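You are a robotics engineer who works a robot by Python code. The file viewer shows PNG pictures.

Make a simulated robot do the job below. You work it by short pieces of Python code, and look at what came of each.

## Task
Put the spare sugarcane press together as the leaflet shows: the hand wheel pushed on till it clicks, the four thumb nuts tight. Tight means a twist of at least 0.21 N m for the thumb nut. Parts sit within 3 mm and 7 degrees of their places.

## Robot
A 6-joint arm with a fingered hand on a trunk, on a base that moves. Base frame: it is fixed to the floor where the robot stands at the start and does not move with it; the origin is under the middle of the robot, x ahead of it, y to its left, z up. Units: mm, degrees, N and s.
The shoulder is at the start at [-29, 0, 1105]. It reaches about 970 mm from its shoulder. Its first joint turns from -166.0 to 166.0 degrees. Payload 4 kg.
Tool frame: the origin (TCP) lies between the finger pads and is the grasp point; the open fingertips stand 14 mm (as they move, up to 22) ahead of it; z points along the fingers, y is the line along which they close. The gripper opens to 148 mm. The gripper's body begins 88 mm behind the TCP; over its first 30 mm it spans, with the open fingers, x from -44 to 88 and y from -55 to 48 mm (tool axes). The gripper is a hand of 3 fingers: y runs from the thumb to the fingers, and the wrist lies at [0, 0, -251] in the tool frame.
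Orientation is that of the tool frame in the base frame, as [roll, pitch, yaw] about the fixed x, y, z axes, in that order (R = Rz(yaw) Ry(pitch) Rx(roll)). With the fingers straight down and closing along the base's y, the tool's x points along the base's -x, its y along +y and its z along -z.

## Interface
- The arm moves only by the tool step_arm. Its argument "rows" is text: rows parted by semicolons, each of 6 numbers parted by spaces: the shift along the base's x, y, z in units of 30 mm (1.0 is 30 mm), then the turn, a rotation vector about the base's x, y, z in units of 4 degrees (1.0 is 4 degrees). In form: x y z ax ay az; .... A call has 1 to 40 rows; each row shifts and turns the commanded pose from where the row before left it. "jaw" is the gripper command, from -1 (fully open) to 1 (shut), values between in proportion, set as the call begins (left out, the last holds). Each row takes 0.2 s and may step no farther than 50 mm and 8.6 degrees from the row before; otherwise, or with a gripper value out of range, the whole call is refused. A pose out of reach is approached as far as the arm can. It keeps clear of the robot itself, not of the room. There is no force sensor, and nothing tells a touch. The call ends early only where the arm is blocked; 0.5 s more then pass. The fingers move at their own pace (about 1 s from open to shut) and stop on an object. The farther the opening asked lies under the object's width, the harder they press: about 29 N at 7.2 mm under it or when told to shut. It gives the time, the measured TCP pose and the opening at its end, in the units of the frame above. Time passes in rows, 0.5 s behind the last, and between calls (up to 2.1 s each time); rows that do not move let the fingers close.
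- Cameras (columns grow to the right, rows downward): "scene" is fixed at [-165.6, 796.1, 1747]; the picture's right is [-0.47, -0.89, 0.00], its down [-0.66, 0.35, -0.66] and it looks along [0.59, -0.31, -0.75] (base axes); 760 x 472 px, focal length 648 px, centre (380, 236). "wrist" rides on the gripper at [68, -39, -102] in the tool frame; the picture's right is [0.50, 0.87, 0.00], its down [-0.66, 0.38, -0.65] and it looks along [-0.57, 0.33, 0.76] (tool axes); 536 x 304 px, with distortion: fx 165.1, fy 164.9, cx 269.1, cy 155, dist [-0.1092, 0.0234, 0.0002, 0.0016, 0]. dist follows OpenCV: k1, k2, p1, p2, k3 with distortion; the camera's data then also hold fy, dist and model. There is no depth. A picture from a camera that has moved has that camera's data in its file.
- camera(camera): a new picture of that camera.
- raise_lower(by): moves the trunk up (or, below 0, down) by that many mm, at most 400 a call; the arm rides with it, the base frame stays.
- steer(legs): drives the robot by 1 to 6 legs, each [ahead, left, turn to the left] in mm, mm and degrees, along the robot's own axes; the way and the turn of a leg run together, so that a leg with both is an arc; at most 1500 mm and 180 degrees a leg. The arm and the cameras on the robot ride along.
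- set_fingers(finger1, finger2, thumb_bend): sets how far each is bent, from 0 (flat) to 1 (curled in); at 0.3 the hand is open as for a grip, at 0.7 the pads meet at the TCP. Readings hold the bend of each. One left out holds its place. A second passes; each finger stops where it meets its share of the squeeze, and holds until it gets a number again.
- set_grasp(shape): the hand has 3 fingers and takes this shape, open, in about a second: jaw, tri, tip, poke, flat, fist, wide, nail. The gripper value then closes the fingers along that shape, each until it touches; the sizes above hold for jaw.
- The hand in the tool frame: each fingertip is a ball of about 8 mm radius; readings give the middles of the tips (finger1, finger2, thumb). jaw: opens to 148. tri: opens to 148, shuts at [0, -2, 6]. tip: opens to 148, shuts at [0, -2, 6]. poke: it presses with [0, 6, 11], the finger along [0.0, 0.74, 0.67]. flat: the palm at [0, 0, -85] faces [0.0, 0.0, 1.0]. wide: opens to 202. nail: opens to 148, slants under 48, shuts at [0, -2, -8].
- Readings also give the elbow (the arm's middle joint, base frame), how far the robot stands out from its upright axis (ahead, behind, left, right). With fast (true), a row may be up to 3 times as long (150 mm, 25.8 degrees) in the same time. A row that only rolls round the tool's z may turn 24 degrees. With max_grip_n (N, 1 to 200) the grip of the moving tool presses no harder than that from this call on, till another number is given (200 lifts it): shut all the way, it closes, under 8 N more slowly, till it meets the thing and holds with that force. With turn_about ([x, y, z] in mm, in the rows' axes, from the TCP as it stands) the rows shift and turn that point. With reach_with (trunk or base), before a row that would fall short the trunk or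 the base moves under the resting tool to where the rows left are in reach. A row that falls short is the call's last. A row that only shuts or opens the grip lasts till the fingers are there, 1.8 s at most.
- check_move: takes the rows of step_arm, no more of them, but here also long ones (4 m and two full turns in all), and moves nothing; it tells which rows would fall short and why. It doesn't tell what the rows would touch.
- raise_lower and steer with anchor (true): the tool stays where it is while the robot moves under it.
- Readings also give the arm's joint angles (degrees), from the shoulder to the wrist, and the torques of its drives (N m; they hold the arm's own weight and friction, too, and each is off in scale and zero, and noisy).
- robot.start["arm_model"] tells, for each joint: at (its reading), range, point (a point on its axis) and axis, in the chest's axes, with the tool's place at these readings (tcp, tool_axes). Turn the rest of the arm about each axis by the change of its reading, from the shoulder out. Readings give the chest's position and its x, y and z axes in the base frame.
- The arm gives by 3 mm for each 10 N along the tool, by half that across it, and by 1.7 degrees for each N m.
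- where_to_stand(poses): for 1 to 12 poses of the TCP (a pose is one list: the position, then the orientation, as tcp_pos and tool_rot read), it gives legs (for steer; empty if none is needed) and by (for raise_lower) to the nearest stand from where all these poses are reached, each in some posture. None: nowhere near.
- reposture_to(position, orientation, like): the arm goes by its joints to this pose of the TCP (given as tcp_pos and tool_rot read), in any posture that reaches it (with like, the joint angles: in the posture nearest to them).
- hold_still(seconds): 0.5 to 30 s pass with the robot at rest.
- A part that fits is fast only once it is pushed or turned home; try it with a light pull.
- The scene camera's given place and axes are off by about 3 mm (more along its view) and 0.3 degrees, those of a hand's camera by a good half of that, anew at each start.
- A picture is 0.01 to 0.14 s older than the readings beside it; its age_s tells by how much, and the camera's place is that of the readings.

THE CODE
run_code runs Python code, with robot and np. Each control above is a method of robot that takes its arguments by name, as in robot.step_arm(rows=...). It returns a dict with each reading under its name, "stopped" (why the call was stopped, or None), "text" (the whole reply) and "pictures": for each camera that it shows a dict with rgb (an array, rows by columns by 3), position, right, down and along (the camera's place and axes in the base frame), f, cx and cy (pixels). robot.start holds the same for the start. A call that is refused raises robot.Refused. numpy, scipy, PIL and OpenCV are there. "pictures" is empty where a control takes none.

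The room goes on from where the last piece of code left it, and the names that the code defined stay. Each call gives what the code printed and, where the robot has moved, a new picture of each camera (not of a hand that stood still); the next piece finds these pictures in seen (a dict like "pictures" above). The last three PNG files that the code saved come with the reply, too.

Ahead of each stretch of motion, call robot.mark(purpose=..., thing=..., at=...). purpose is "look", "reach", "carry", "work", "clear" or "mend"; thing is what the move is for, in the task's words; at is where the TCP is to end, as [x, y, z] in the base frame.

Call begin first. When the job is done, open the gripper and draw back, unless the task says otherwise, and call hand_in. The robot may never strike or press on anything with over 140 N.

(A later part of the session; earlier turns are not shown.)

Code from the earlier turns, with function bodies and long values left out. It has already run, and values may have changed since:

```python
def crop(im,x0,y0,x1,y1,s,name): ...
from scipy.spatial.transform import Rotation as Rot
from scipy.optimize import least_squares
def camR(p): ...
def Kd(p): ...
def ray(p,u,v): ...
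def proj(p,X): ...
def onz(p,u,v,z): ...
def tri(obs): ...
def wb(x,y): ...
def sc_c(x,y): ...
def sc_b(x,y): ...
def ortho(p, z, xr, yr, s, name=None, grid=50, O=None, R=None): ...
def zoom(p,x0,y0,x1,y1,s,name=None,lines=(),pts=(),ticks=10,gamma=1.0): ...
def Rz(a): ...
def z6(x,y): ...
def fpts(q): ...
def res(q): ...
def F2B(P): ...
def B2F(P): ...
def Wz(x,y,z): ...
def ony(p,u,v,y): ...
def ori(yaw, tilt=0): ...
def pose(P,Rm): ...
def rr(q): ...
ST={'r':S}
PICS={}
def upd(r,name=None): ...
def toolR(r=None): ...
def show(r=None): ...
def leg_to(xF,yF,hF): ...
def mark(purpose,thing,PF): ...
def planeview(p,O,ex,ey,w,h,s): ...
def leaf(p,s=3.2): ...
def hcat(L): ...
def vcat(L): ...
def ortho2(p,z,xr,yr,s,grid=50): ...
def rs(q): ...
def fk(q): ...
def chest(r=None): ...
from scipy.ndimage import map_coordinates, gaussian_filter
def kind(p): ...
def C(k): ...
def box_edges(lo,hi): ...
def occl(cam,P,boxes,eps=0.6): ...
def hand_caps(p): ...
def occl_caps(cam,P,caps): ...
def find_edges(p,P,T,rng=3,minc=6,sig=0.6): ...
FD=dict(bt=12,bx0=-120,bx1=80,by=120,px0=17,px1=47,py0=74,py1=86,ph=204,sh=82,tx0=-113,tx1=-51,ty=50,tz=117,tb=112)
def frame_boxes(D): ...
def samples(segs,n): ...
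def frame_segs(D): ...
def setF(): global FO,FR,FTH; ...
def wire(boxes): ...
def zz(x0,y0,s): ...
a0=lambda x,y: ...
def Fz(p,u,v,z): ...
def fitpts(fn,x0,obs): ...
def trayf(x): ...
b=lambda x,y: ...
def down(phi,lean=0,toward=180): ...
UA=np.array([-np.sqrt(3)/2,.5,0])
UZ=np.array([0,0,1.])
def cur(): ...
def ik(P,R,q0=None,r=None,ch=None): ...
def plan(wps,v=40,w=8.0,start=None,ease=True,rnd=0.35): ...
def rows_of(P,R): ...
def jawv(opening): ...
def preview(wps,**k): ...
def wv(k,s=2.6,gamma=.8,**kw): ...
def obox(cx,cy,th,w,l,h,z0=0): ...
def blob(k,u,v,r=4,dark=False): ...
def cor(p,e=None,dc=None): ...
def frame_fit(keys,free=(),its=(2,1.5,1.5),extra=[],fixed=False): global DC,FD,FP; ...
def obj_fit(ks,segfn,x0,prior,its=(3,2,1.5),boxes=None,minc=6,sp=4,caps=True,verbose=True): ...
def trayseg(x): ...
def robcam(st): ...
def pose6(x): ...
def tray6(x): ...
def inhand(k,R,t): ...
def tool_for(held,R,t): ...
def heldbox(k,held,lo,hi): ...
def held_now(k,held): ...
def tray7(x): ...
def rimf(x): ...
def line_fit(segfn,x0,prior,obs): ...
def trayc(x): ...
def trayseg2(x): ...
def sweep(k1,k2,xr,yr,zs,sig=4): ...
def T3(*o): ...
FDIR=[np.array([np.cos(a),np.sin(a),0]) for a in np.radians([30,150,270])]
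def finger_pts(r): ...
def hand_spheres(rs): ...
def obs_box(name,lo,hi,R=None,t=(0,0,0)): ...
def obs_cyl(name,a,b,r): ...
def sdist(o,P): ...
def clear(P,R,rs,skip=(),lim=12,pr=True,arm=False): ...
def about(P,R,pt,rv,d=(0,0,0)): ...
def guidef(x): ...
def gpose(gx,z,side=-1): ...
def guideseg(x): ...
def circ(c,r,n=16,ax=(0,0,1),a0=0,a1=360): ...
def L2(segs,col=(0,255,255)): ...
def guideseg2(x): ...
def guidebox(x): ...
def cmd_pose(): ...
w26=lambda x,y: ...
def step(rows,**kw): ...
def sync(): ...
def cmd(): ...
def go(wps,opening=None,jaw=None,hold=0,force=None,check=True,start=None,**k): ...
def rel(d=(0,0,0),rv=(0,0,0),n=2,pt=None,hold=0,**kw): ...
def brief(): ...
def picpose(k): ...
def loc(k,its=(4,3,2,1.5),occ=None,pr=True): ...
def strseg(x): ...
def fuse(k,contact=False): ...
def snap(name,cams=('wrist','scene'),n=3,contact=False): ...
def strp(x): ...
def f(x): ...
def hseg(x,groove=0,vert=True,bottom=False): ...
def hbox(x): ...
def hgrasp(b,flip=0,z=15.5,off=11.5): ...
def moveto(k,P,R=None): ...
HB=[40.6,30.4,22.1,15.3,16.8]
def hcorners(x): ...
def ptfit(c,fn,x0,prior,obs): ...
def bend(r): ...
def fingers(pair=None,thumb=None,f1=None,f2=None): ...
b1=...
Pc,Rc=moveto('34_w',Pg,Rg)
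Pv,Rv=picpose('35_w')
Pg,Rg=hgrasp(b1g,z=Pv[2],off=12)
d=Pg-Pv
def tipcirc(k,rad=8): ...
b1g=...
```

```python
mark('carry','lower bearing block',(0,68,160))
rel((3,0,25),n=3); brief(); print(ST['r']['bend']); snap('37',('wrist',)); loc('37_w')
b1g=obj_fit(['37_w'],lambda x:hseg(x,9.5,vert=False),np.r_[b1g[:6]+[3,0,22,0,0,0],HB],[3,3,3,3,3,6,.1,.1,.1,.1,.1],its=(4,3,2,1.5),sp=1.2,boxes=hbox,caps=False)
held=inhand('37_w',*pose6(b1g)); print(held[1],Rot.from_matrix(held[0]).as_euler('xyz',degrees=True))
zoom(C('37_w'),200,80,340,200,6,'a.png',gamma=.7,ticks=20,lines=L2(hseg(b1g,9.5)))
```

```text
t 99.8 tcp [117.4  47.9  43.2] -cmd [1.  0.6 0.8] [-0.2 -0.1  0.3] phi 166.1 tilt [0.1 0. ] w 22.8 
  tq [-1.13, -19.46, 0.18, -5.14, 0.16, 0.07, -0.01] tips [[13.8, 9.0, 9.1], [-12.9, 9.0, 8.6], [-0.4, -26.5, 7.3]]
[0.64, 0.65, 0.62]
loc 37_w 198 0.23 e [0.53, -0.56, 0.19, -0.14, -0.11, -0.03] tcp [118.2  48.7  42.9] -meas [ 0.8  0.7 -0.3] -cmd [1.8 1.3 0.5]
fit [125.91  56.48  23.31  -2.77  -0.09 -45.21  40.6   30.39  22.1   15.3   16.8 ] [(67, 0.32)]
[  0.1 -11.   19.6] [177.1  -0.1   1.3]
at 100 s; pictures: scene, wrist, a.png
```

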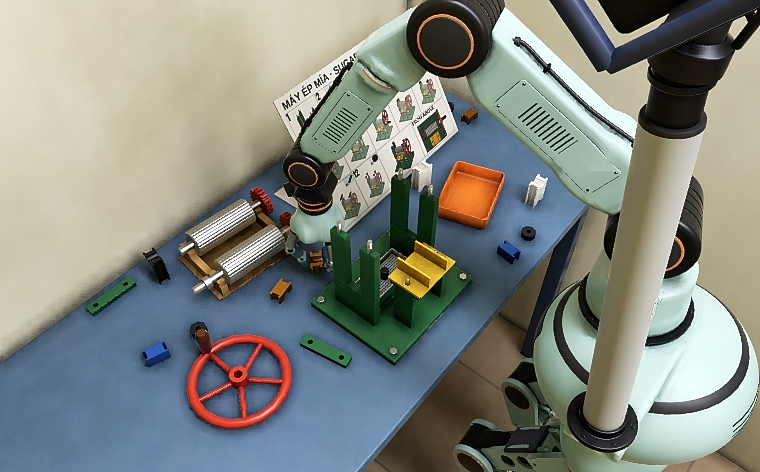

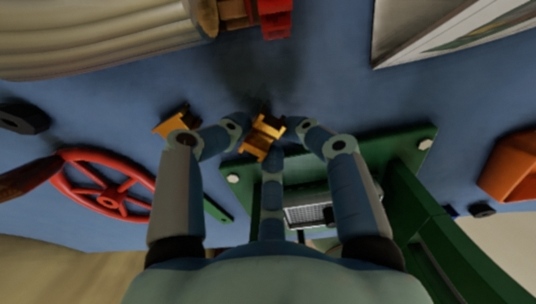

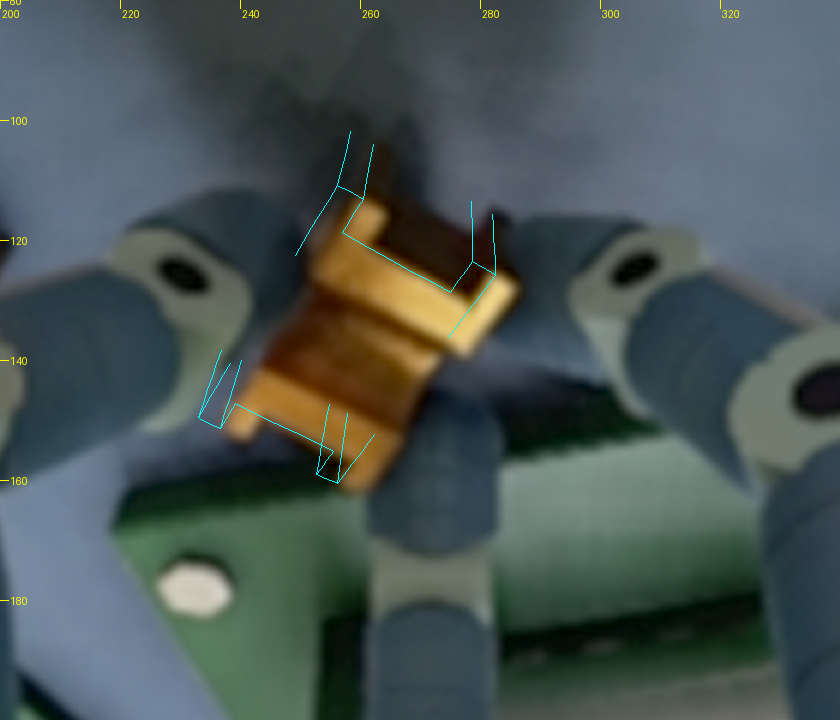

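```python
def hout(x,groove=0):
    """top outline with outward normals"""
    R,t=pose6(x); Lf,Lb,W,Wn,H=x[6:11]; a,b,w,n=Lf/2,Lb/2,W/2,Wn/2; Sg=[]
    for s in(1,-1):
        for u in(1,-1):
            Sg+=[((s*a,u*w,H),(s*groove+s*1e-3,u*w,H),(0,u,0)),((s*a,u*w,H),(s*a,u*n,H),(s,0,0)),((s*a,u*n,H),(s*b,u*n,H),(0,-u,0))]
        Sg+=[((s*b,n,H),(s*b,-n,H),(s,0,0))]
    return [(R@np.array(p)+t,R@np.array(q)+t,R@np.array(m)) for p,q,m in Sg]
def pol_fit(ks,segfn,x0,prior,chan,its=(5,3,2,1.5),sp=1.2,minc=4,mask=None,xc=None,verbose=True):
    x=np.array(x0,float); xc=x.copy() if xc is None else np.array(xc,float); N=[max(1,int(np.linalg.norm(s[1]-s[0])/sp)) for s in segfn(x)]; cams=[C(k) for k in ks]
    ims=[np.tensordot(c['rgb'].astype(float),np.array(chan,float),1) for c in cams]
    def smp(x):
        Sg=segfn(x); P,T=samples([s[:2] for s in Sg],N); return P,T,np.repeat([s[2] for s in Sg],N,0)
    for rng in its:
        P,T,Nn=smp(x); M=[]
        for c,im in zip(cams,ims):
            uv=proj(c,F2B(P)); t=proj(c,F2B(P+T*.3))-uv; t/=np.linalg.norm(t,axis=1,keepdims=True)+1e-9; n=np.stack([-t[:,1],t[:,0]],1)
            n*=np.sign(((proj(c,F2B(P+Nn*.3))-uv)*n).sum(1))[:,None]
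            s=np.arange(-rng-1,rng+1.01,.25); q=uv[:,None]+n[:,None]*s[None,:,None]
            g=-gaussian_filter(map_coordinates(im,[q[...,1],q[...,0]],order=3,mode='nearest'),(0,2),order=(0,1))*4
            pk=np.zeros_like(g,bool); pk[:,1:-1]=(g[:,1:-1]>g[:,:-2])&(g[:,1:-1]>=g[:,2:]); pk[:,np.abs(s)>rng]=False
            sc=np.where(pk,g*np.exp(-.7*(s/rng)**2),0); i=sc.argmax(1).clip(1,len(s)-2); k=np.arange(len(P)); a_,b_,c_=g[k,i-1],g[k,i],g[k,i+1]
            off=s[i]+.125*(a_-c_)/(a_-2*b_+c_-1e-9); ok=(sc.max(1)>0)&(b_>minc)&(uv[:,1]>2)&(uv[:,0]>2)&(uv[:,0]<im.shape[1]-3)&(uv[:,1]<im.shape[0]-3)
            if mask: ok&=mask(c,P,uv)
            M.append(((uv+n*off[:,None])[ok],n[ok],ok,np.minimum(b_[ok]/15,1)))
        def f(xx):
            P=smp(xx)[0]; o=np.concatenate([((proj(c,F2B(P[m[2]]))-m[0])*m[1]).sum(1)*m[3]/(.3*max(1,rng/2)) for c,m in zip(cams,M)])
            return np.r_[np.sign(o)*np.sqrt(np.log1p(o*o)),(xx-xc)/prior]
        x=least_squares(f,x,x_scale='jac',max_nfev=25).x
    P=smp(x)[0]
    if verbose:
        with np.printoptions(precision=2): print('fit',x,[(len(m[0]),round(float(np.median(np.abs(((proj(c,F2B(P[m[2]]))-m[0])*m[1]).sum(1)))),2)) for c,m in zip(cams,M)])
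    return x
BRZ=(1,.3,-.8)
b1g=pol_fit(['37_w'],lambda x:hout(x,9.5),np.r_[125,55,23.5,0,0,-45,HB],[3,3,3,3,3,6,.1,.1,.1,.1,.1],BRZ)
held=inhand('37_w',*pose6(b1g)); print(held[1],Rot.from_matrix(held[0]).as_euler('xyz',degrees=True))
zoom(C('37_w'),220,95,310,175,7,'a.png',gamma=.7,ticks=20,lines=L2([s[:2] for s in hout(b1g,9.5)]))
Pt,Rt=tool_for(held,np.eye(3),(0,79.3,213)); print(Pt)
wps=[((118,50,150),None),((90,60,262),down(-170)),((20,Pt[1],268),Rt),((Pt[0],Pt[1],258),Rt,20),(Pt,Rt,12)]
clear(*plan(wps,start=cmd()),[16,16,27],arm=True,lim=25); preview(wps)
```

```text
fit [122.62  54.24  22.59  -3.66   0.94 -44.73  40.56  30.45  22.19  15.16  16.8 ] [(80, 0.11)]
[-0.7 -7.1 20.3] [176.2  -1.2   0.8]
[  0.4  70.9 232.8]
clear: [('studLB', 9.8, 'f1d', 13), ('studLF', 11.1, 'f2d', 13), ('postLF', 13.3, 'f2d', 14), ('postLB', 13.6, 'f1d', 14), ('base', 22.6, 'f2d', 0), ('wallL', 24.2, 'f2p', 0)]
14 rows; qmin [-27.1   5.2   0.  101.2  -5.4  31.1 116. ] qmax [-18.8  39.5   0.  120.1  -1.2  54.2 157.3] end [-27.    6.8   0.  120.1  -1.6  42.6 117.2] err 0.0
at 100 s; pictures: a.png
```

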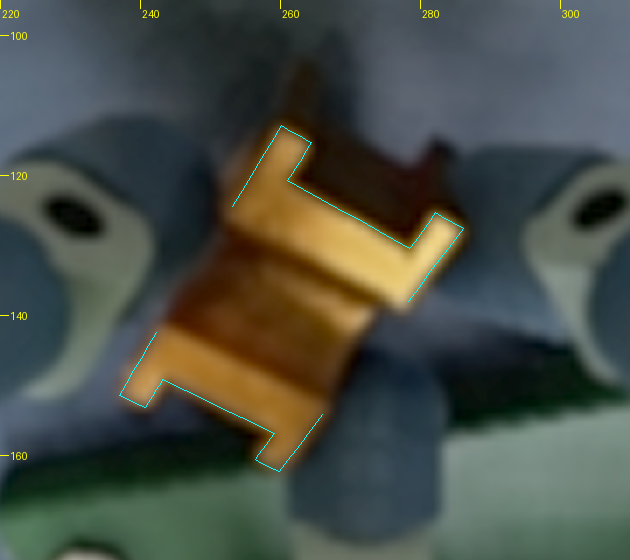

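```python
go(wps); brief(); snap('38'); loc('38_w',occ=[((-22,66,210),(22,92,232))])
x=pol_fit(['38_w'],lambda x:hout(x,9.5),np.r_[held_now('38_w',held),HB],[3,3,1.5,3,3,6,.1,.1,.1,.1,.1],BRZ)
hcat([zoom(C('38_w'),190,60,340,210,5.5,gamma=.6,ticks=20,lines=L2([s[:2] for s in hout(x,9.5)])+wire(frame_boxes(FD)[3:5])),zoom(C('38_s'),325,205,385,265,9,gamma=.7,lines=L2(hseg(x,9.5)))]).save('a.png')
```

```text
t 102.9 tcp [ -0.1  72.2 233.2] -cmd [-0.6  1.3  0.4] [-0.1  0.  -0. ] phi -149.3 tilt [1.2 3.6] w 21.6 
  tq [-1.31, -12.14, 0.2, -5.97, 0.15, -0.08, 0.04] tips [[13.6, 6.9, 8.1], [-10.6, 6.8, 7.6], [-0.7, -26.6, 6.3]]
loc 38_w 449 0.34 e [-1.4, 1.18, 1.21, 0.12, -0.1, 0.03] tcp [ -0.4  72.  234. ] -meas [-0.3 -0.2  0.7] -cmd [-0.8  1.   1.1]
fit [ -1.2   84.44 214.16  -1.8    0.66   5.06  40.6   30.4   22.1   15.3   16.8 ] [(16, 0.35)]
at 103 s; pictures: scene, wrist, a.png
```

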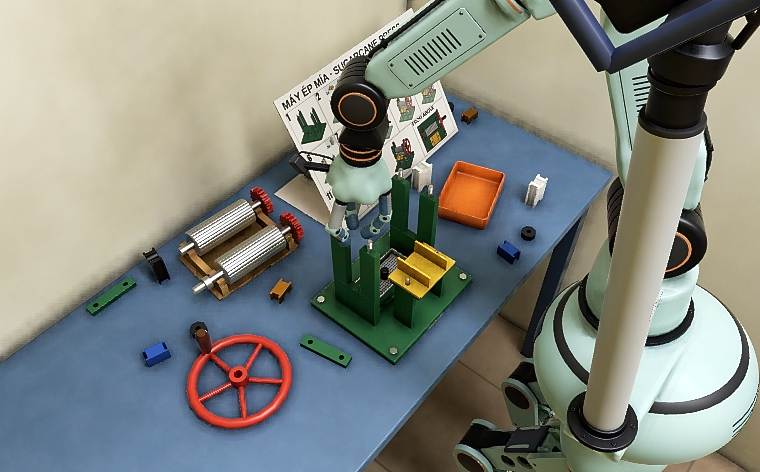

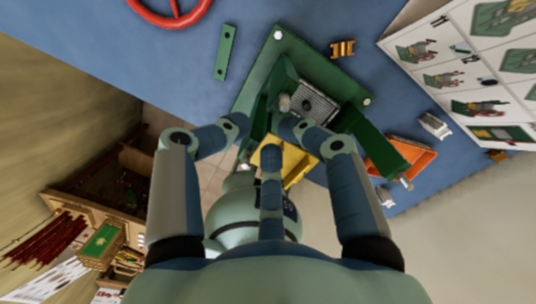

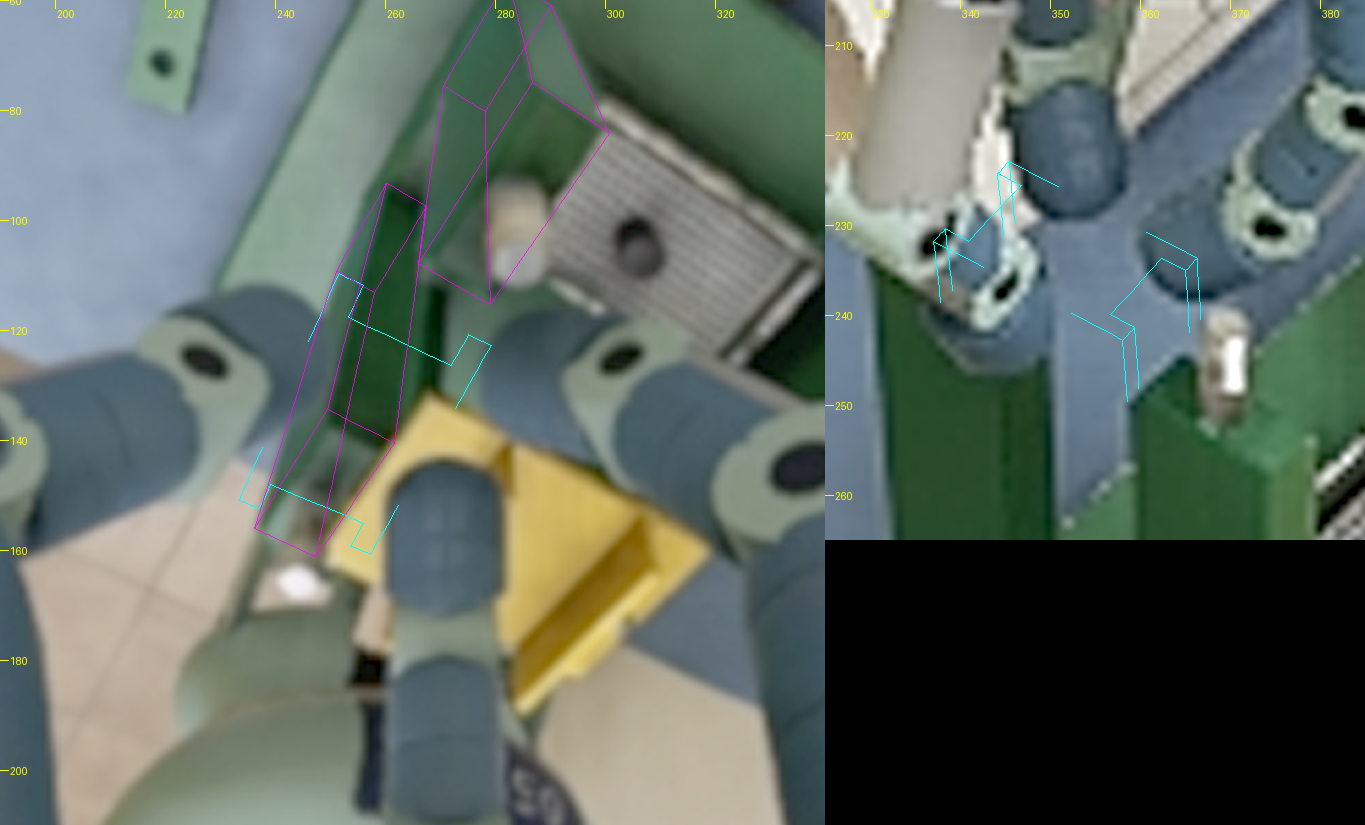

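```python
c=C('38_w'); Pc=np.array([Fz(c,*uv,17) for uv in[(331,44),(354,40.5),(354,55.5),(331,58.5)]]); print(Pc)
th=np.degrees(np.arctan2(*((Pc[1]+Pc[2]-Pc[0]-Pc[3])[[1,0]])))
b1=pol_fit(['38_w'],lambda x:hout(x,9.5),np.r_[Pc.mean(0)[:2],0,0,0,th,HB],[3,3,.01,.01,.01,6,.1,.1,.1,.1,.1],BRZ,its=(3,2,1.5),sp=2)
zoom(c,280,15,400,135,7,'a.png',gamma=.7,ticks=20,lines=L2([s[:2] for s in hout(b1,9.5)]))
```

```text
[[101.   21.7  17. ]
 [126.3  -7.   17. ]
 [109.8 -23.9  17. ]
 [ 83.8   6.5  17. ]]
fit [105.53   0.49   0.    -0.    -0.   -47.44  40.61  30.46  22.18  15.27  16.81] [(46, 0.28)]
at 103 s; pictures: a.png
```

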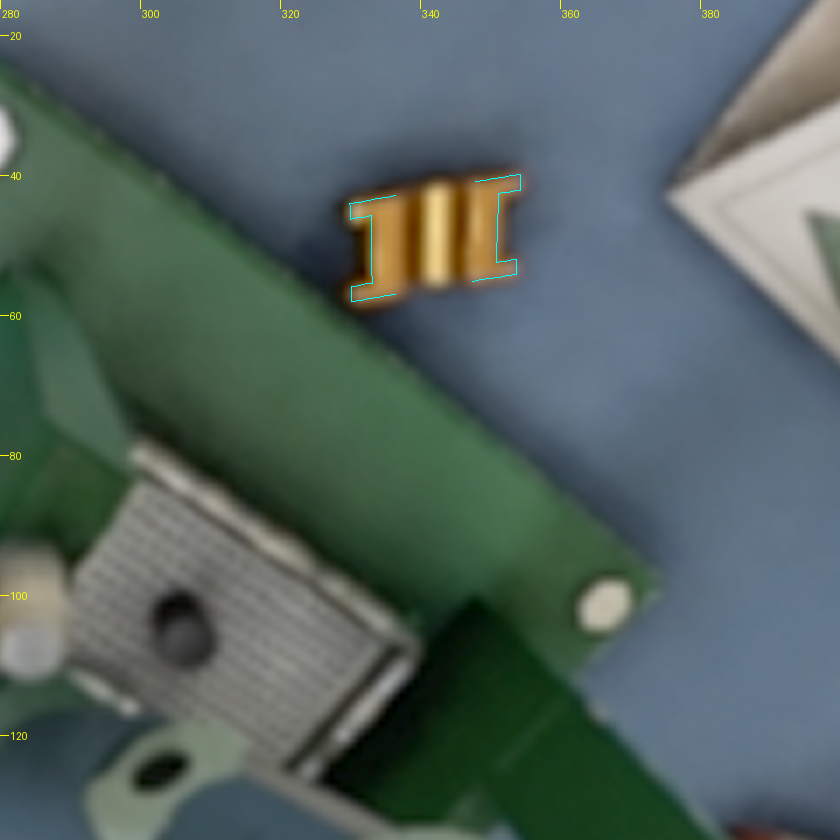

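```python
def hgrasp(b,flip=0,z=21.5,off=18,along=0):
    psi=b[5]+180*flip; R=down(psi-150); return np.array([b[0],b[1],z])+off*R[:,1]+Rz(b[5])@[along,0,0],R
def hand_spheres(rs):
    if np.isscalar(rs): rs=[rs]*3
    o=[]
    for n,u,r in zip(('f1','f2','th'),FDIR,rs):
        Q=[u*p[0]+UZ*p[1] for p in finger_pts(r)]; Q[3]=Q[3]+u*2.5+UZ*2.5; Q[2]=Q[2]+u*1.5
        for i,(rad,m) in enumerate(((10.5,8),(10,6),(10,4))):
            for s in np.linspace(0,1,m): o.append((n+'pmd'[i],Q[i]+(Q[i+1]-Q[i])*s,rad))
    for a in np.radians(np.arange(0,360,20)):
        u=np.array([np.cos(a),np.sin(a),0])
        for rr,z in((36,-100),(36,-115),(26,-135),(24,-160),(24,-185)): o.append(('body',u*rr+UZ*z,13))
    for x in(-18,0,18):
        for y in(-18,0,18): o.append(('palm',np.array([x,y,-98.]),13))
    for a,z,rad in((-55,-112,8),(-68,-112,8),(-84,-105,13),(-92,-116,13),(-80,-134,5)): o.append(('cam',UA*a+UZ*z,rad))
    o.append(('wrist',UZ*-215,45)); o.append(('wrist',UZ*-251,52))
    return [n for n,_,_ in o],np.array([p for _,p,_ in o]),np.array([r for _,_,r in o],float)
Pg,Rg=hgrasp(b1,1,along=12.5); print(Pg); clear(Pg,Rg,[9,9,43],lim=25)
mark('mend','lower bearing block',Pg)
P0,R0=cmd()
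wps=[(P0+[0,0,25],R0,20),((60,50,268),down(-125)),((125,15,215),down(-50)),((Pg[0],Pg[1],120),Rg),((Pg[0],Pg[1],58),Rg,22)]
clear(*plan(wps,start=cmd()),[16,16,27],arm=True,lim=25); preview(wps)
go(wps,force=22); fingers(pair=9,thumb=43); brief(); print(ST['r']['bend']); snap('39',('wrist',)); loc('39_w',occ=[])
b1=pol_fit(['39_w'],lambda x:hout(x,9.5),np.r_[b1[:6],HB],[3,3,.01,.01,.01,6,.1,.1,.1,.1,.1],BRZ,its=(4,3,2,1.5))
zoom(C('39_w'),190,50,340,190,6,'a.png',gamma=.7,ticks=20,lines=L2([s[:2] for s in hout(b1,9.5)]))
```

```text
[127.2   3.5  21.5]
clear: [('table', 3.0, 'f1d', 0), ('base', 3.8, 'thd', 0), ('gearU', 18.7, 'f2p', 0)]
clear: [('studLB', 8.5, 'f1d', 0), ('studLF', 9.8, 'f2d', 0), ('postLF', 10.9, 'f2d', 0), ('postLB', 11.2, 'f1d', 0)]
23 rows; qmin [-27.3   5.5   0.   99.8  -4.   32.3 -25.8] qmax [-13.8  37.3   0.  120.   -1.5  54.2 117.7] end [-13.8  37.3   0.  102.1  -3.8  32.3 -25.5] err 0.0
t 108.8 tcp [128.2   4.1  60.9] -cmd [0.9 0.6 2.9] [-0.1  0.1 -0. ] phi -17.5 tilt [-0.1 -0.1] w 33.7 
  tq [-1.25, -18.81, 0.27, -4.87, 0.1, 0.09, 0.03] tips [[9.7, 4.8, 5.8], [-8.2, 6.0, 6.5], [-0.1, -43.3, 5.7]]
[0.69, 0.69, 0.51]
loc 39_w 116 0.21 e [-0.36, -1.01, 0.94, -0.02, 0.02, -0.0] tcp [130.2   4.6  58.8] -meas [ 2.   0.5 -2.2] -cmd [3.  1.2 0.8]
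fit [106.02   2.4    0.     0.    -0.   -47.19  40.64  30.56  22.29  15.17  16.86] [(80, 0.16)]
at 109 s; pictures: scene, wrist, a.png
```

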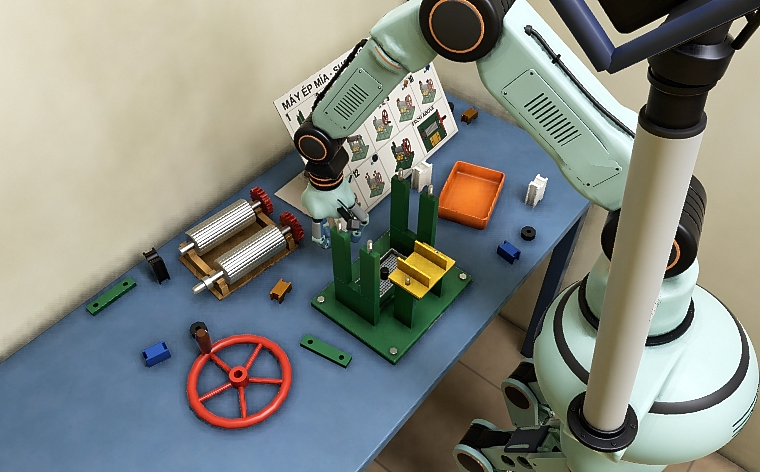

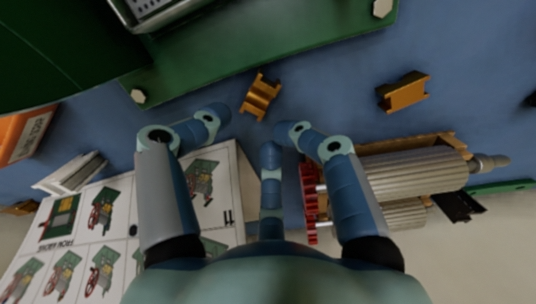

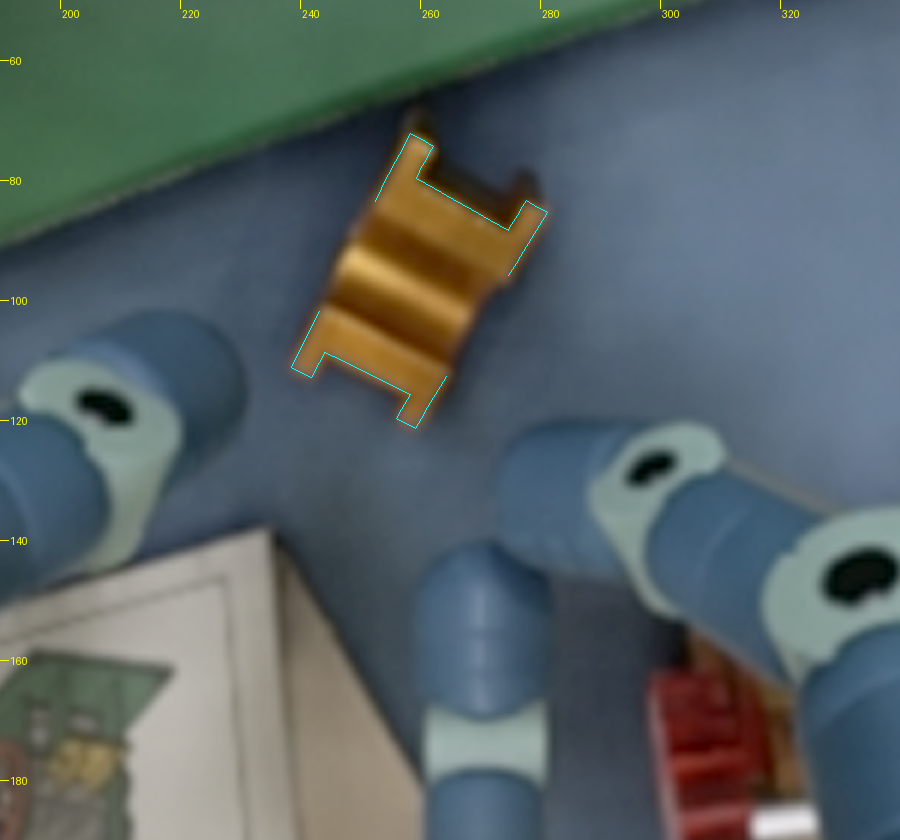

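```python
Pg,Rg=hgrasp(b1,1,z=22,off=17.8,along=11); Pc,Rc=moveto('39_w',Pg,Rg); Pc[2]=20.3; print(Pc)
go([(Pc+[0,0,24],Rc),(Pc,Rc,10),(Pc-2*Rc[:,1],Rc,3)],v=16,rnd=.05); brief()
upd(robot.set_fingers(finger1=.75,finger2=.75,thumb_bend=.68)); brief(); print(ST['r']['bend']); snap('40',('wrist',)); loc('40_w')
b1g=pol_fit(['40_w'],lambda x:hout(x,9.5),np.r_[b1[:6],HB],[4,4,2,2,2,6,.1,.1,.1,.1,.1],BRZ,its=(6,4,3,2,1.5))
held=inhand('40_w',*pose6(b1g)); print(held[1],Rot.from_matrix(held[0]).as_euler('xyz',degrees=True))
zoom(C('40_w'),200,70,340,190,6,'a.png',gamma=.7,ticks=20,lines=L2([s[:2] for s in hout(b1g,9.5)]))
```

```text
[123.6   5.2  20.3]
t 110.3 tcp [123.2   4.   22.2] -cmd [1.1 0.1 1.9] [ 0.1  0.3 -0.1] phi -17.5 tilt [-0.1  0. ] w 33.7 
  tq [-0.99, -19.62, 0.16, -4.29, 0.13, 0.02, 0.0] tips [[9.7, 4.8, 5.8], [-8.2, 6.0, 6.5], [-0.1, -43.3, 5.7]]
t 111.4 tcp [122.4   4.8  24.4] -cmd [0.3 1.  4.1] [-0.   0.3 -0.1] phi -17.5 tilt [-0.2 -0.1] w 19.1 
  tq [-1.73, -18.45, 0.12, -4.8, 0.13, -0.27, 0.08] tips [[6.4, 4.9, 2.9], [-6.7, 5.1, 3.5], [0.2, -28.0, 12.5]]
[0.71, 0.71, 0.65]
loc 40_w 89 0.17 e [-0.39, 0.39, 0.67, -0.0, 0.01, 0.07] tcp [124.6   3.3  22.5] -meas [ 2.2 -1.6 -2. ] -cmd [ 2.5 -0.6  2.2]
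fit [108.52   3.91   2.19   0.72  -1.03 -48.54  40.57  30.49  22.15  15.17  16.81] [(80, 0.15)]
[ 11.3 -11.3  20.3] [-179.     1.1 -178.8]
at 111 s; pictures: scene, wrist, a.png
```

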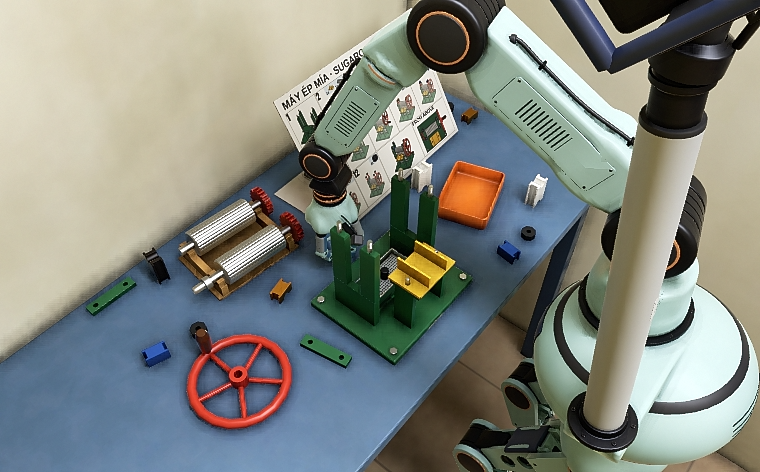

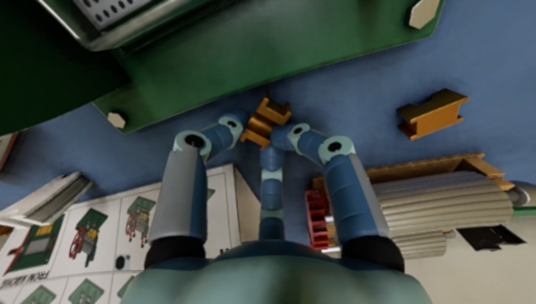

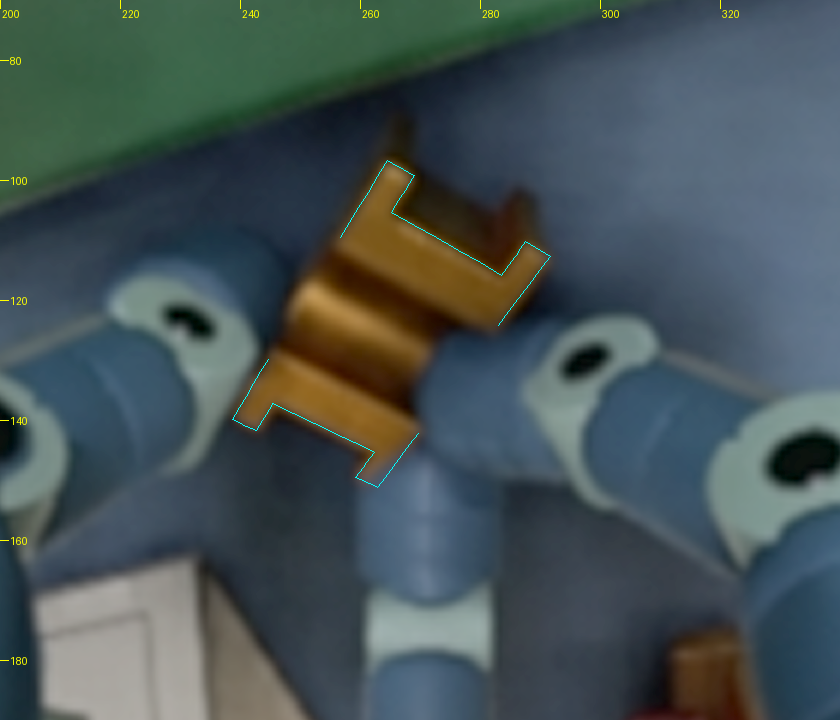

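```python
step(['0 0 0 0 0 0'],jaw=1,max_grip_n=20); brief(); print(ST['r']['bend']); snap('41',('wrist',)); loc('41_w')
b1g=pol_fit(['41_w'],lambda x:hout(x,9.5),np.r_[b1g[:6],HB],[4,4,2,2,2,6,.1,.1,.1,.1,.1],BRZ,its=(6,4,3,2,1.5))
held=inhand('41_w',*pose6(b1g)); print(held[1],Rot.from_matrix(held[0]).as_euler('xyz',degrees=True))
zoom(C('41_w'),200,70,340,190,6,'a.png',gamma=.7,ticks=20,lines=L2([s[:2] for s in hout(b1g,9.5)]))
```

```text
t 112.1 tcp [123.    5.2  23.1] -cmd [0.9 1.3 2.8] [ 0.1  0.3 -0.1] phi -17.5 tilt [-0.1  0. ] w 9.3 
  tq [-0.83, -18.47, 0.21, -3.6, 0.17, 0.08, 0.01] tips [[5.0, 9.1, 3.7], [-6.0, 8.6, 4.9], [0.3, -22.5, 10.3]]
[0.7, 0.7, 0.66]
loc 41_w 92 0.17 e [-0.64, -0.18, 0.7, -0.0, 0.07, 0.0] tcp [124.9   3.7  21.7] -meas [ 2.  -1.4 -1.4] -cmd [ 2.8 -0.2  1.4]
fit [110.71   6.48   2.98   1.9   -0.04 -47.88  40.59  30.41  22.11  15.32  16.8 ] [(48, 0.11)]
[11.6 -8.5 18.8] [-177.9    0.2 -179.4]
at 112 s; pictures: scene, wrist, a.png
```

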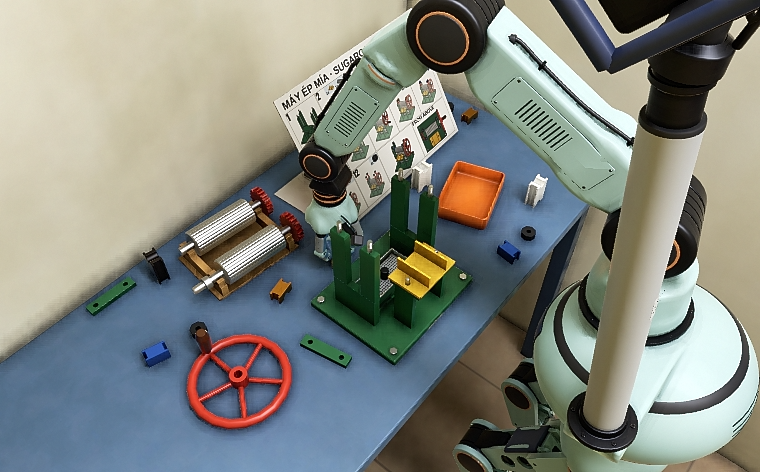

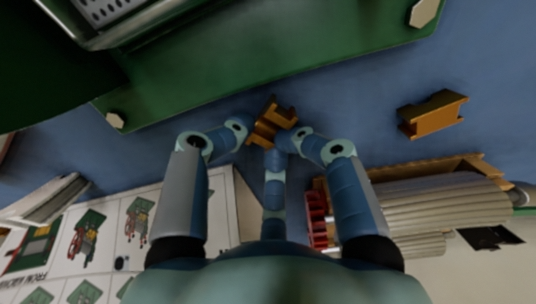

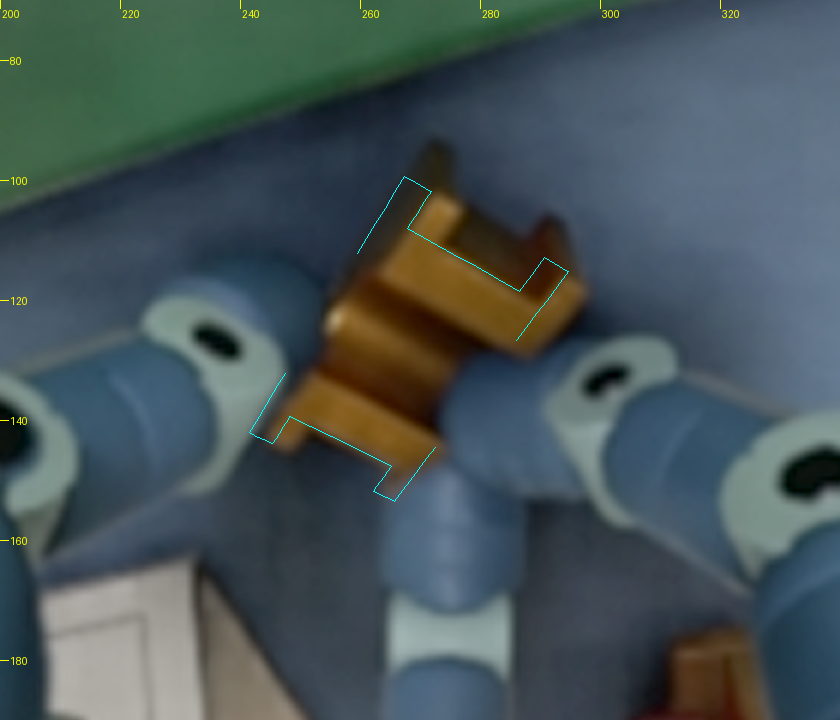

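```python
def hfit(k,x0,prior=(4,4,2,3,3,6),groove=9.5,dims=None,chan=BRZ,search=6,ks=None,xc=None):
    """coarse search by summed outline contrast, then refine"""
    dims=HB if dims is None else dims; c=C(k); im=gaussian_filter(np.tensordot(c['rgb'].astype(float),np.array(chan,float),1),.7); best=(-1e9,None)
    x0=np.r_[x0[:6],dims]
    for dth in(-6,-3,0,3,6):
        x=x0.copy(); x[5]+=dth; Sg=hout(x,groove); N=[max(1,int(np.linalg.norm(s[1]-s[0])/2)) for s in Sg]; P,T=samples([s[:2] for s in Sg],N); Nn=np.repeat([s[2] for s in Sg],N,0)
        for dx in np.arange(-search,search+.1,1):
            for dy in np.arange(-search,search+.1,1):
                uv=proj(c,F2B(np.r_[P-Nn*1.2,P+Nn*1.2]+[dx,dy,0])); v=map_coordinates(im,[uv[:,1],uv[:,0]],order=1,mode='nearest'); s=np.clip(v[:len(P)]-v[len(P):],-40,40).sum()
                if s>best[0]: best=(s,x+np.r_[dx,dy,np.zeros(9)])
    xc=best[1].copy() if xc is None else np.r_[xc,dims]
    return pol_fit(ks or [k],lambda x:hout(x,groove),best[1],list(prior)+[.05]*5,chan,its=(2,1.5,1.2),xc=xc)
def inh(k,x):
    h=inhand(k,*pose6(x)); print('in hand',h[1],Rot.from_matrix(h[0]).as_euler('xyz',degrees=True)); return h
b1g=hfit('41_w',b1g); held=inh('41_w',b1g)
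mark('carry','lower bearing block',(-11,85,160))
rel((0,0,16),n=2); brief(); snap('42',('wrist',)); loc('42_w')
b1g=hfit('42_w',held_now('42_w',held)); held=inh('42_w',b1g)
zoom(C('42_w'),200,70,340,190,6,'a.png',gamma=.7,ticks=20,lines=L2(hseg(b1g,9.5)))
```

```text
fit [112.69   7.87   2.64  -0.3   -0.17 -50.2   40.59  30.41  22.12  15.27  16.8 ] [(67, 0.1)]
in hand [11.3 -6.1 19.1] [ 179.9    0.3 -177.1]
t 113.0 tcp [123.1   3.3  38.1] -cmd [ 1.  -0.6  1.8] [ 0.1  0.1 -0.1] phi -17.5 tilt [-0. -0.] w 8.5 
  tq [-1.2, -18.95, 0.25, -5.02, 0.1, 0.18, 0.02] tips [[3.8, 9.6, 3.8], [-5.7, 10.1, 4.9], [-0.2, -21.8, 9.7]]
loc 42_w 95 0.14 e [0.31, -1.31, -0.21, -0.06, -0.08, -0.04] tcp [124.1   5.1  37.8] -meas [ 1.   1.8 -0.3] -cmd [2.  1.2 1.5]
fit [111.96   9.54  18.    -2.17  -1.01 -50.52  40.59  30.41  22.12  15.27  16.8 ] [(73, 0.1)]
in hand [11.5 -5.9 19.9] [ 177.8    1.2 -176.8]
at 113 s; pictures: scene, wrist, a.png
```

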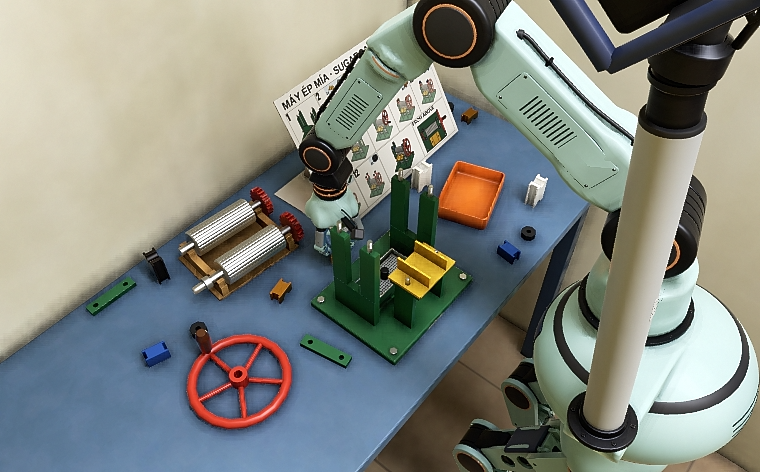

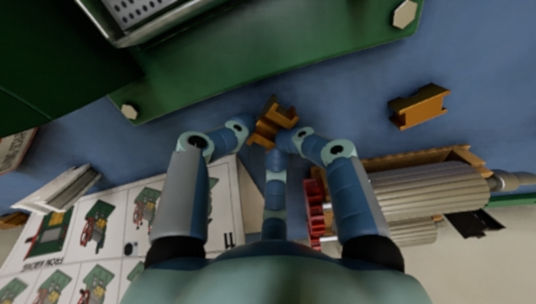

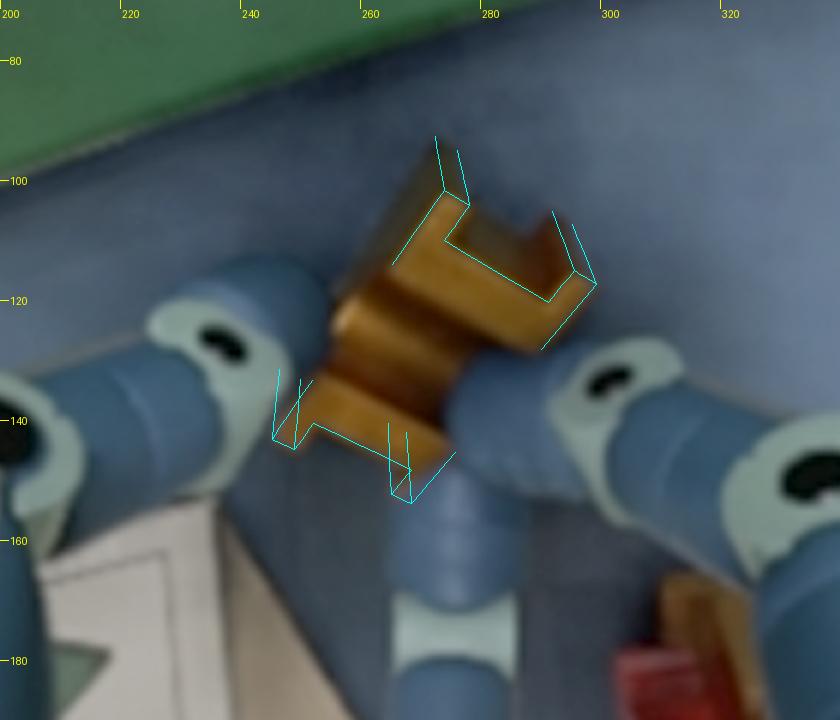

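```python
Pt,Rt=tool_for(held,np.eye(3),(0,79.3,212)); print(Pt)
wps=[((120,15,150),None),((105,50,262),down(10)),((30,Pt[1],270),Rt),((Pt[0],Pt[1],258),Rt,20),(Pt,Rt,12)]
clear(*plan(wps,start=cmd()),[10,10,22],arm=True,lim=20)
go(wps); brief(); snap('43'); loc('43_w',occ=[((-22,66,210),(22,92,232))])
x=hfit('43_w',held_now('43_w',held),prior=(3,3,1,2,2,6),search=4); held=inh('43_w',x)
hcat([zoom(C('43_w'),200,50,350,200,5.5,gamma=.6,ticks=20,lines=L2(hseg(x,9.5))+wire(frame_boxes(FD)[3:5])),zoom(C('43_s'),325,205,385,265,9,gamma=.7,lines=L2(hseg(x,9.5,bottom=True)))]).save('a.png')
```

```text
[ 11.5  85.1 231.8]
clear: [('studLB', 2.0, 'f2d', 15), ('postLB', 9.1, 'f2d', 15), ('postLF', 14.8, 'f1d', 15), ('table', 17.8, 'thd', 0), ('base', 18.8, 'thd', 0)]
t 116.3 tcp [ 12.1  85.2 233.5] -cmd [0.5 0.1 1.7] [-0.3  0.3  0. ] phi 33.2 tilt [-1.5  1.9] w 8.5 
  tq [-1.27, -13.63, 0.2, -6.15, 0.12, 0.02, 0.02] tips [[3.8, 9.6, 3.8], [-6.1, 10.2, 4.3], [0.2, -21.6, 9.4]]
loc 43_w 342 0.23 e [-0.86, -0.63, 0.73, -0.02, 0.07, 0.0] tcp [ 14.5  84.9 232.5] -meas [ 2.4 -0.3 -1.1] -cmd [ 3.  -0.2  0.6]
fit [  3.55  78.46 211.52  -2.92  -1.88  -0.19  40.6   30.41  22.09  15.29  16.8 ] [(76, 0.18)]
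in hand [10.8 -6.5 21. ] [ 175.1    3.3 -176.7]
at 116 s; pictures: scene, wrist, a.png
```

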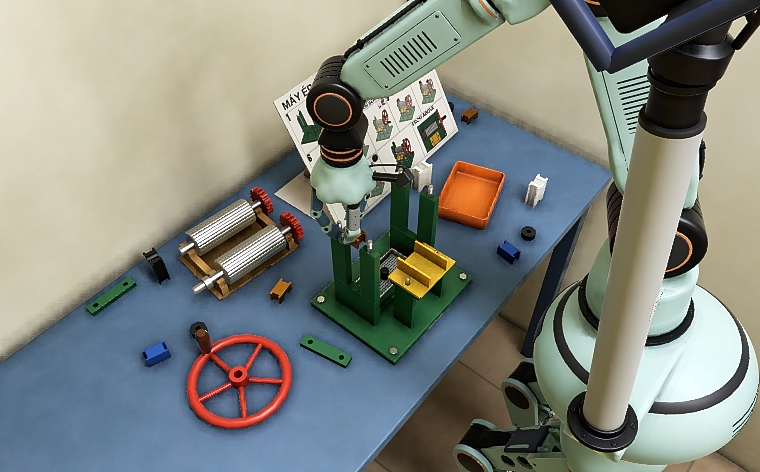

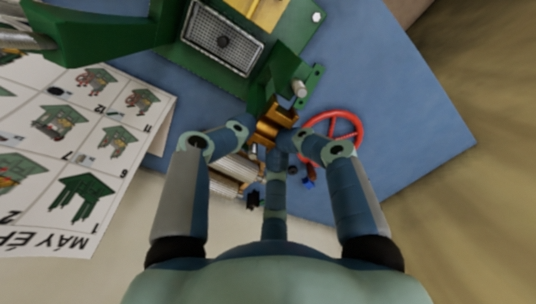

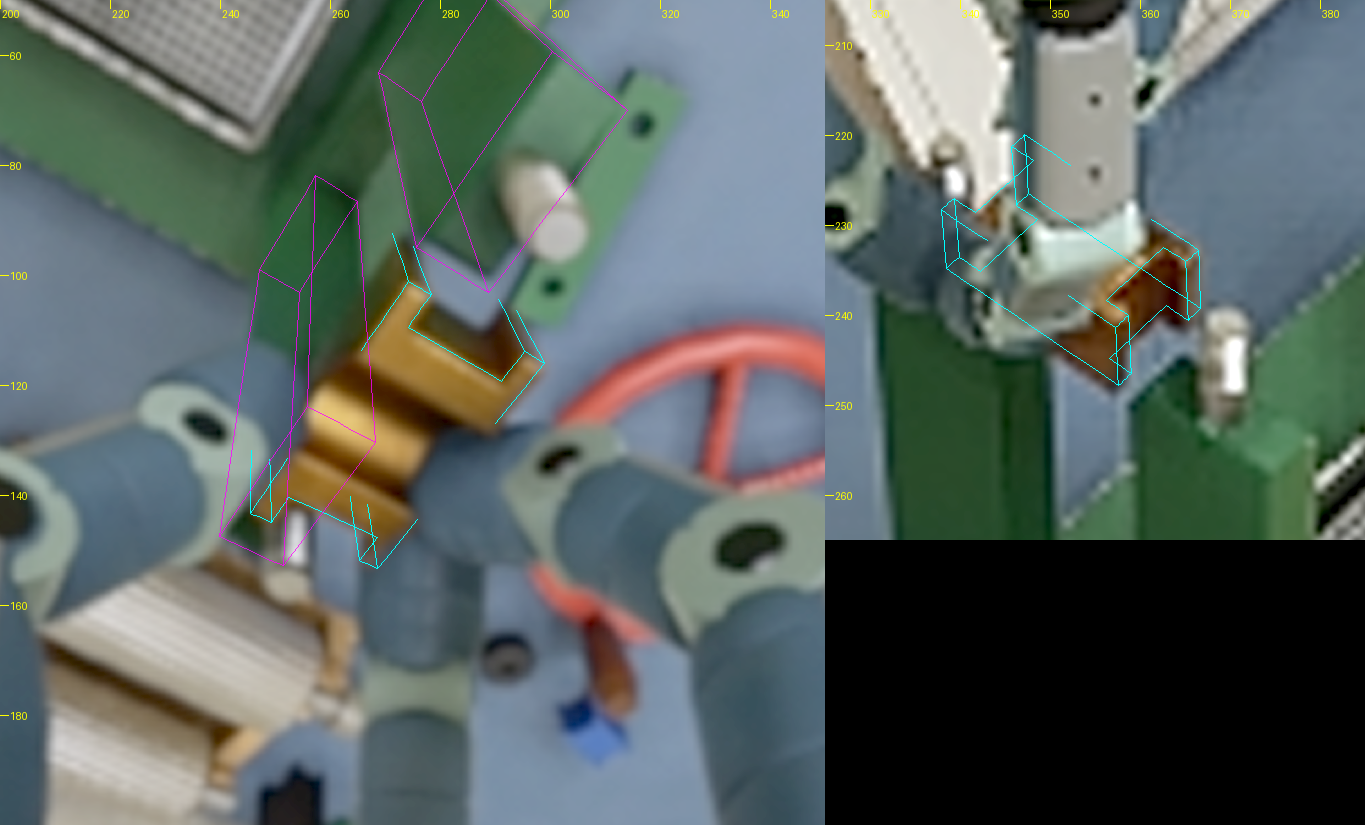

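```python
rel((-3.4,0.85,-3),(2,1.3,0.2),n=2,pt=x[:3]-(picpose('43_w')[0]-cmd()[0])); brief(); snap('44'); loc('44_w',occ=[((-22,66,207),(22,92,228))])
x=hfit('44_w',held_now('44_w',held),prior=(3,3,1,1.5,1.5,6),search=3); held=inh('44_w',x)
hcat([zoom(C('44_w'),240,60,330,160,8,gamma=.6,ticks=20,lines=L2(hseg(x,9.5))+wire(frame_boxes(FD)[3:5])),zoom(C('44_s'),330,215,385,265,10,gamma=.7,lines=L2(hseg(x,9.5,bottom=True)))]).save('a.png')
```

```text
t 117.0 tcp [ 11.1  85.  230. ] -cmd [ 2.5 -0.3  1.2] [-0.   0.1  0.3] phi 33.6 tilt [-2.7  4.1] w 8.5 
  tq [-1.18, -13.1, 0.15, -6.19, 0.25, 0.05, 0.01] tips [[3.8, 9.6, 3.8], [-6.1, 10.2, 4.3], [0.2, -21.6, 9.4]]
loc 44_w 355 0.22 e [-1.24, 0.4, 1.36, 0.09, 0.05, 0.07] tcp [ 11.8  84.8 229.6] -meas [ 0.8 -0.1 -0.4] -cmd [ 3.3 -0.4  0.8]
fit [  0.58  79.21 208.84  -0.58  -1.13   0.15  40.59  30.41  22.11  15.29  16.8 ] [(74, 0.17)]
in hand [10.8 -6.4 20.8] [ 175.3    3.5 -176.7]
at 117 s; pictures: scene, wrist, a.png
```

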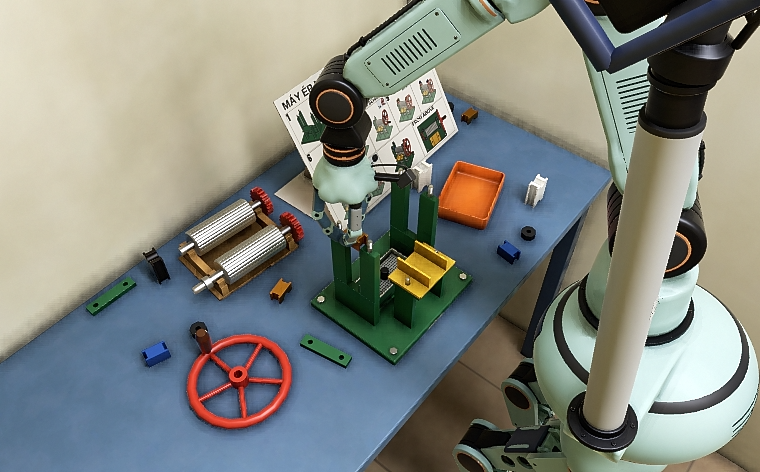

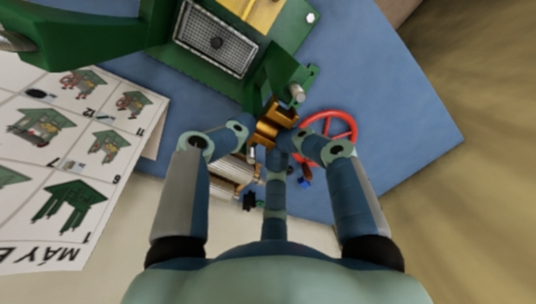

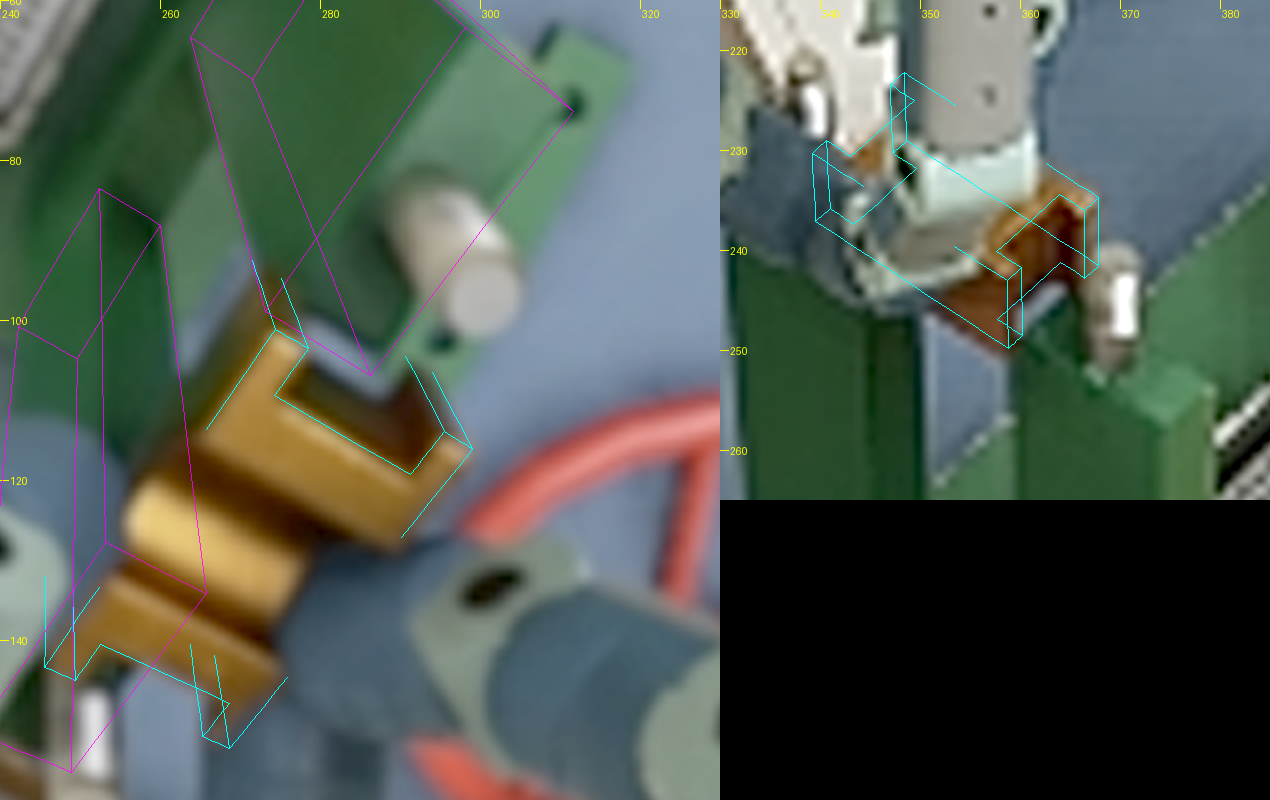

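```python
rel((-0.55,0.1,-1),n=1); rel((0,0,-8),n=3); brief(); snap('45',contact=True); loc('45_w',occ=[((-22,66,198),(22,92,220))])
x=hfit('45_w',held_now('45_w',held),prior=(3,3,1.5,2,2,6),search=3); h2=inh('45_w',x)
hcat([zoom(C('45_w'),240,60,330,160,6,gamma=.6,ticks=20),zoom(C('45_s'),330,215,385,265,10,gamma=.7)]).save('a.png')
```

```text
t 118.2 tcp [  8.2  83.5 222.2] -cmd [ 0.2 -1.9  2.4] [-0.1  0.   0.3] phi 33.7 tilt [-2.6  4. ] w 8.5 
  tq [-2.68, -12.48, 0.15, -5.6, 0.69, 0.04, 0.02] tips [[3.8, 9.6, 3.8], [-6.1, 10.2, 4.3], [0.2, -21.6, 9.4]]
loc 45_w 348 0.25 e [-1.19, -0.69, 1.17, -0.07, 0.06, -0.06] tcp [ 10.4  84.3 221.4] -meas [ 2.2  0.8 -0.8] -cmd [ 2.4 -1.1  1.6]
fit [ -0.32  78.32 200.7   -1.71  -2.21  -0.65  40.59  30.42  22.1   15.29  16.8 ] [(75, 0.17)]
in hand [10.3 -6.8 20.7] [ 174.3    4.7 -176. ]
at 118 s; pictures: scene, wrist, a.png
```

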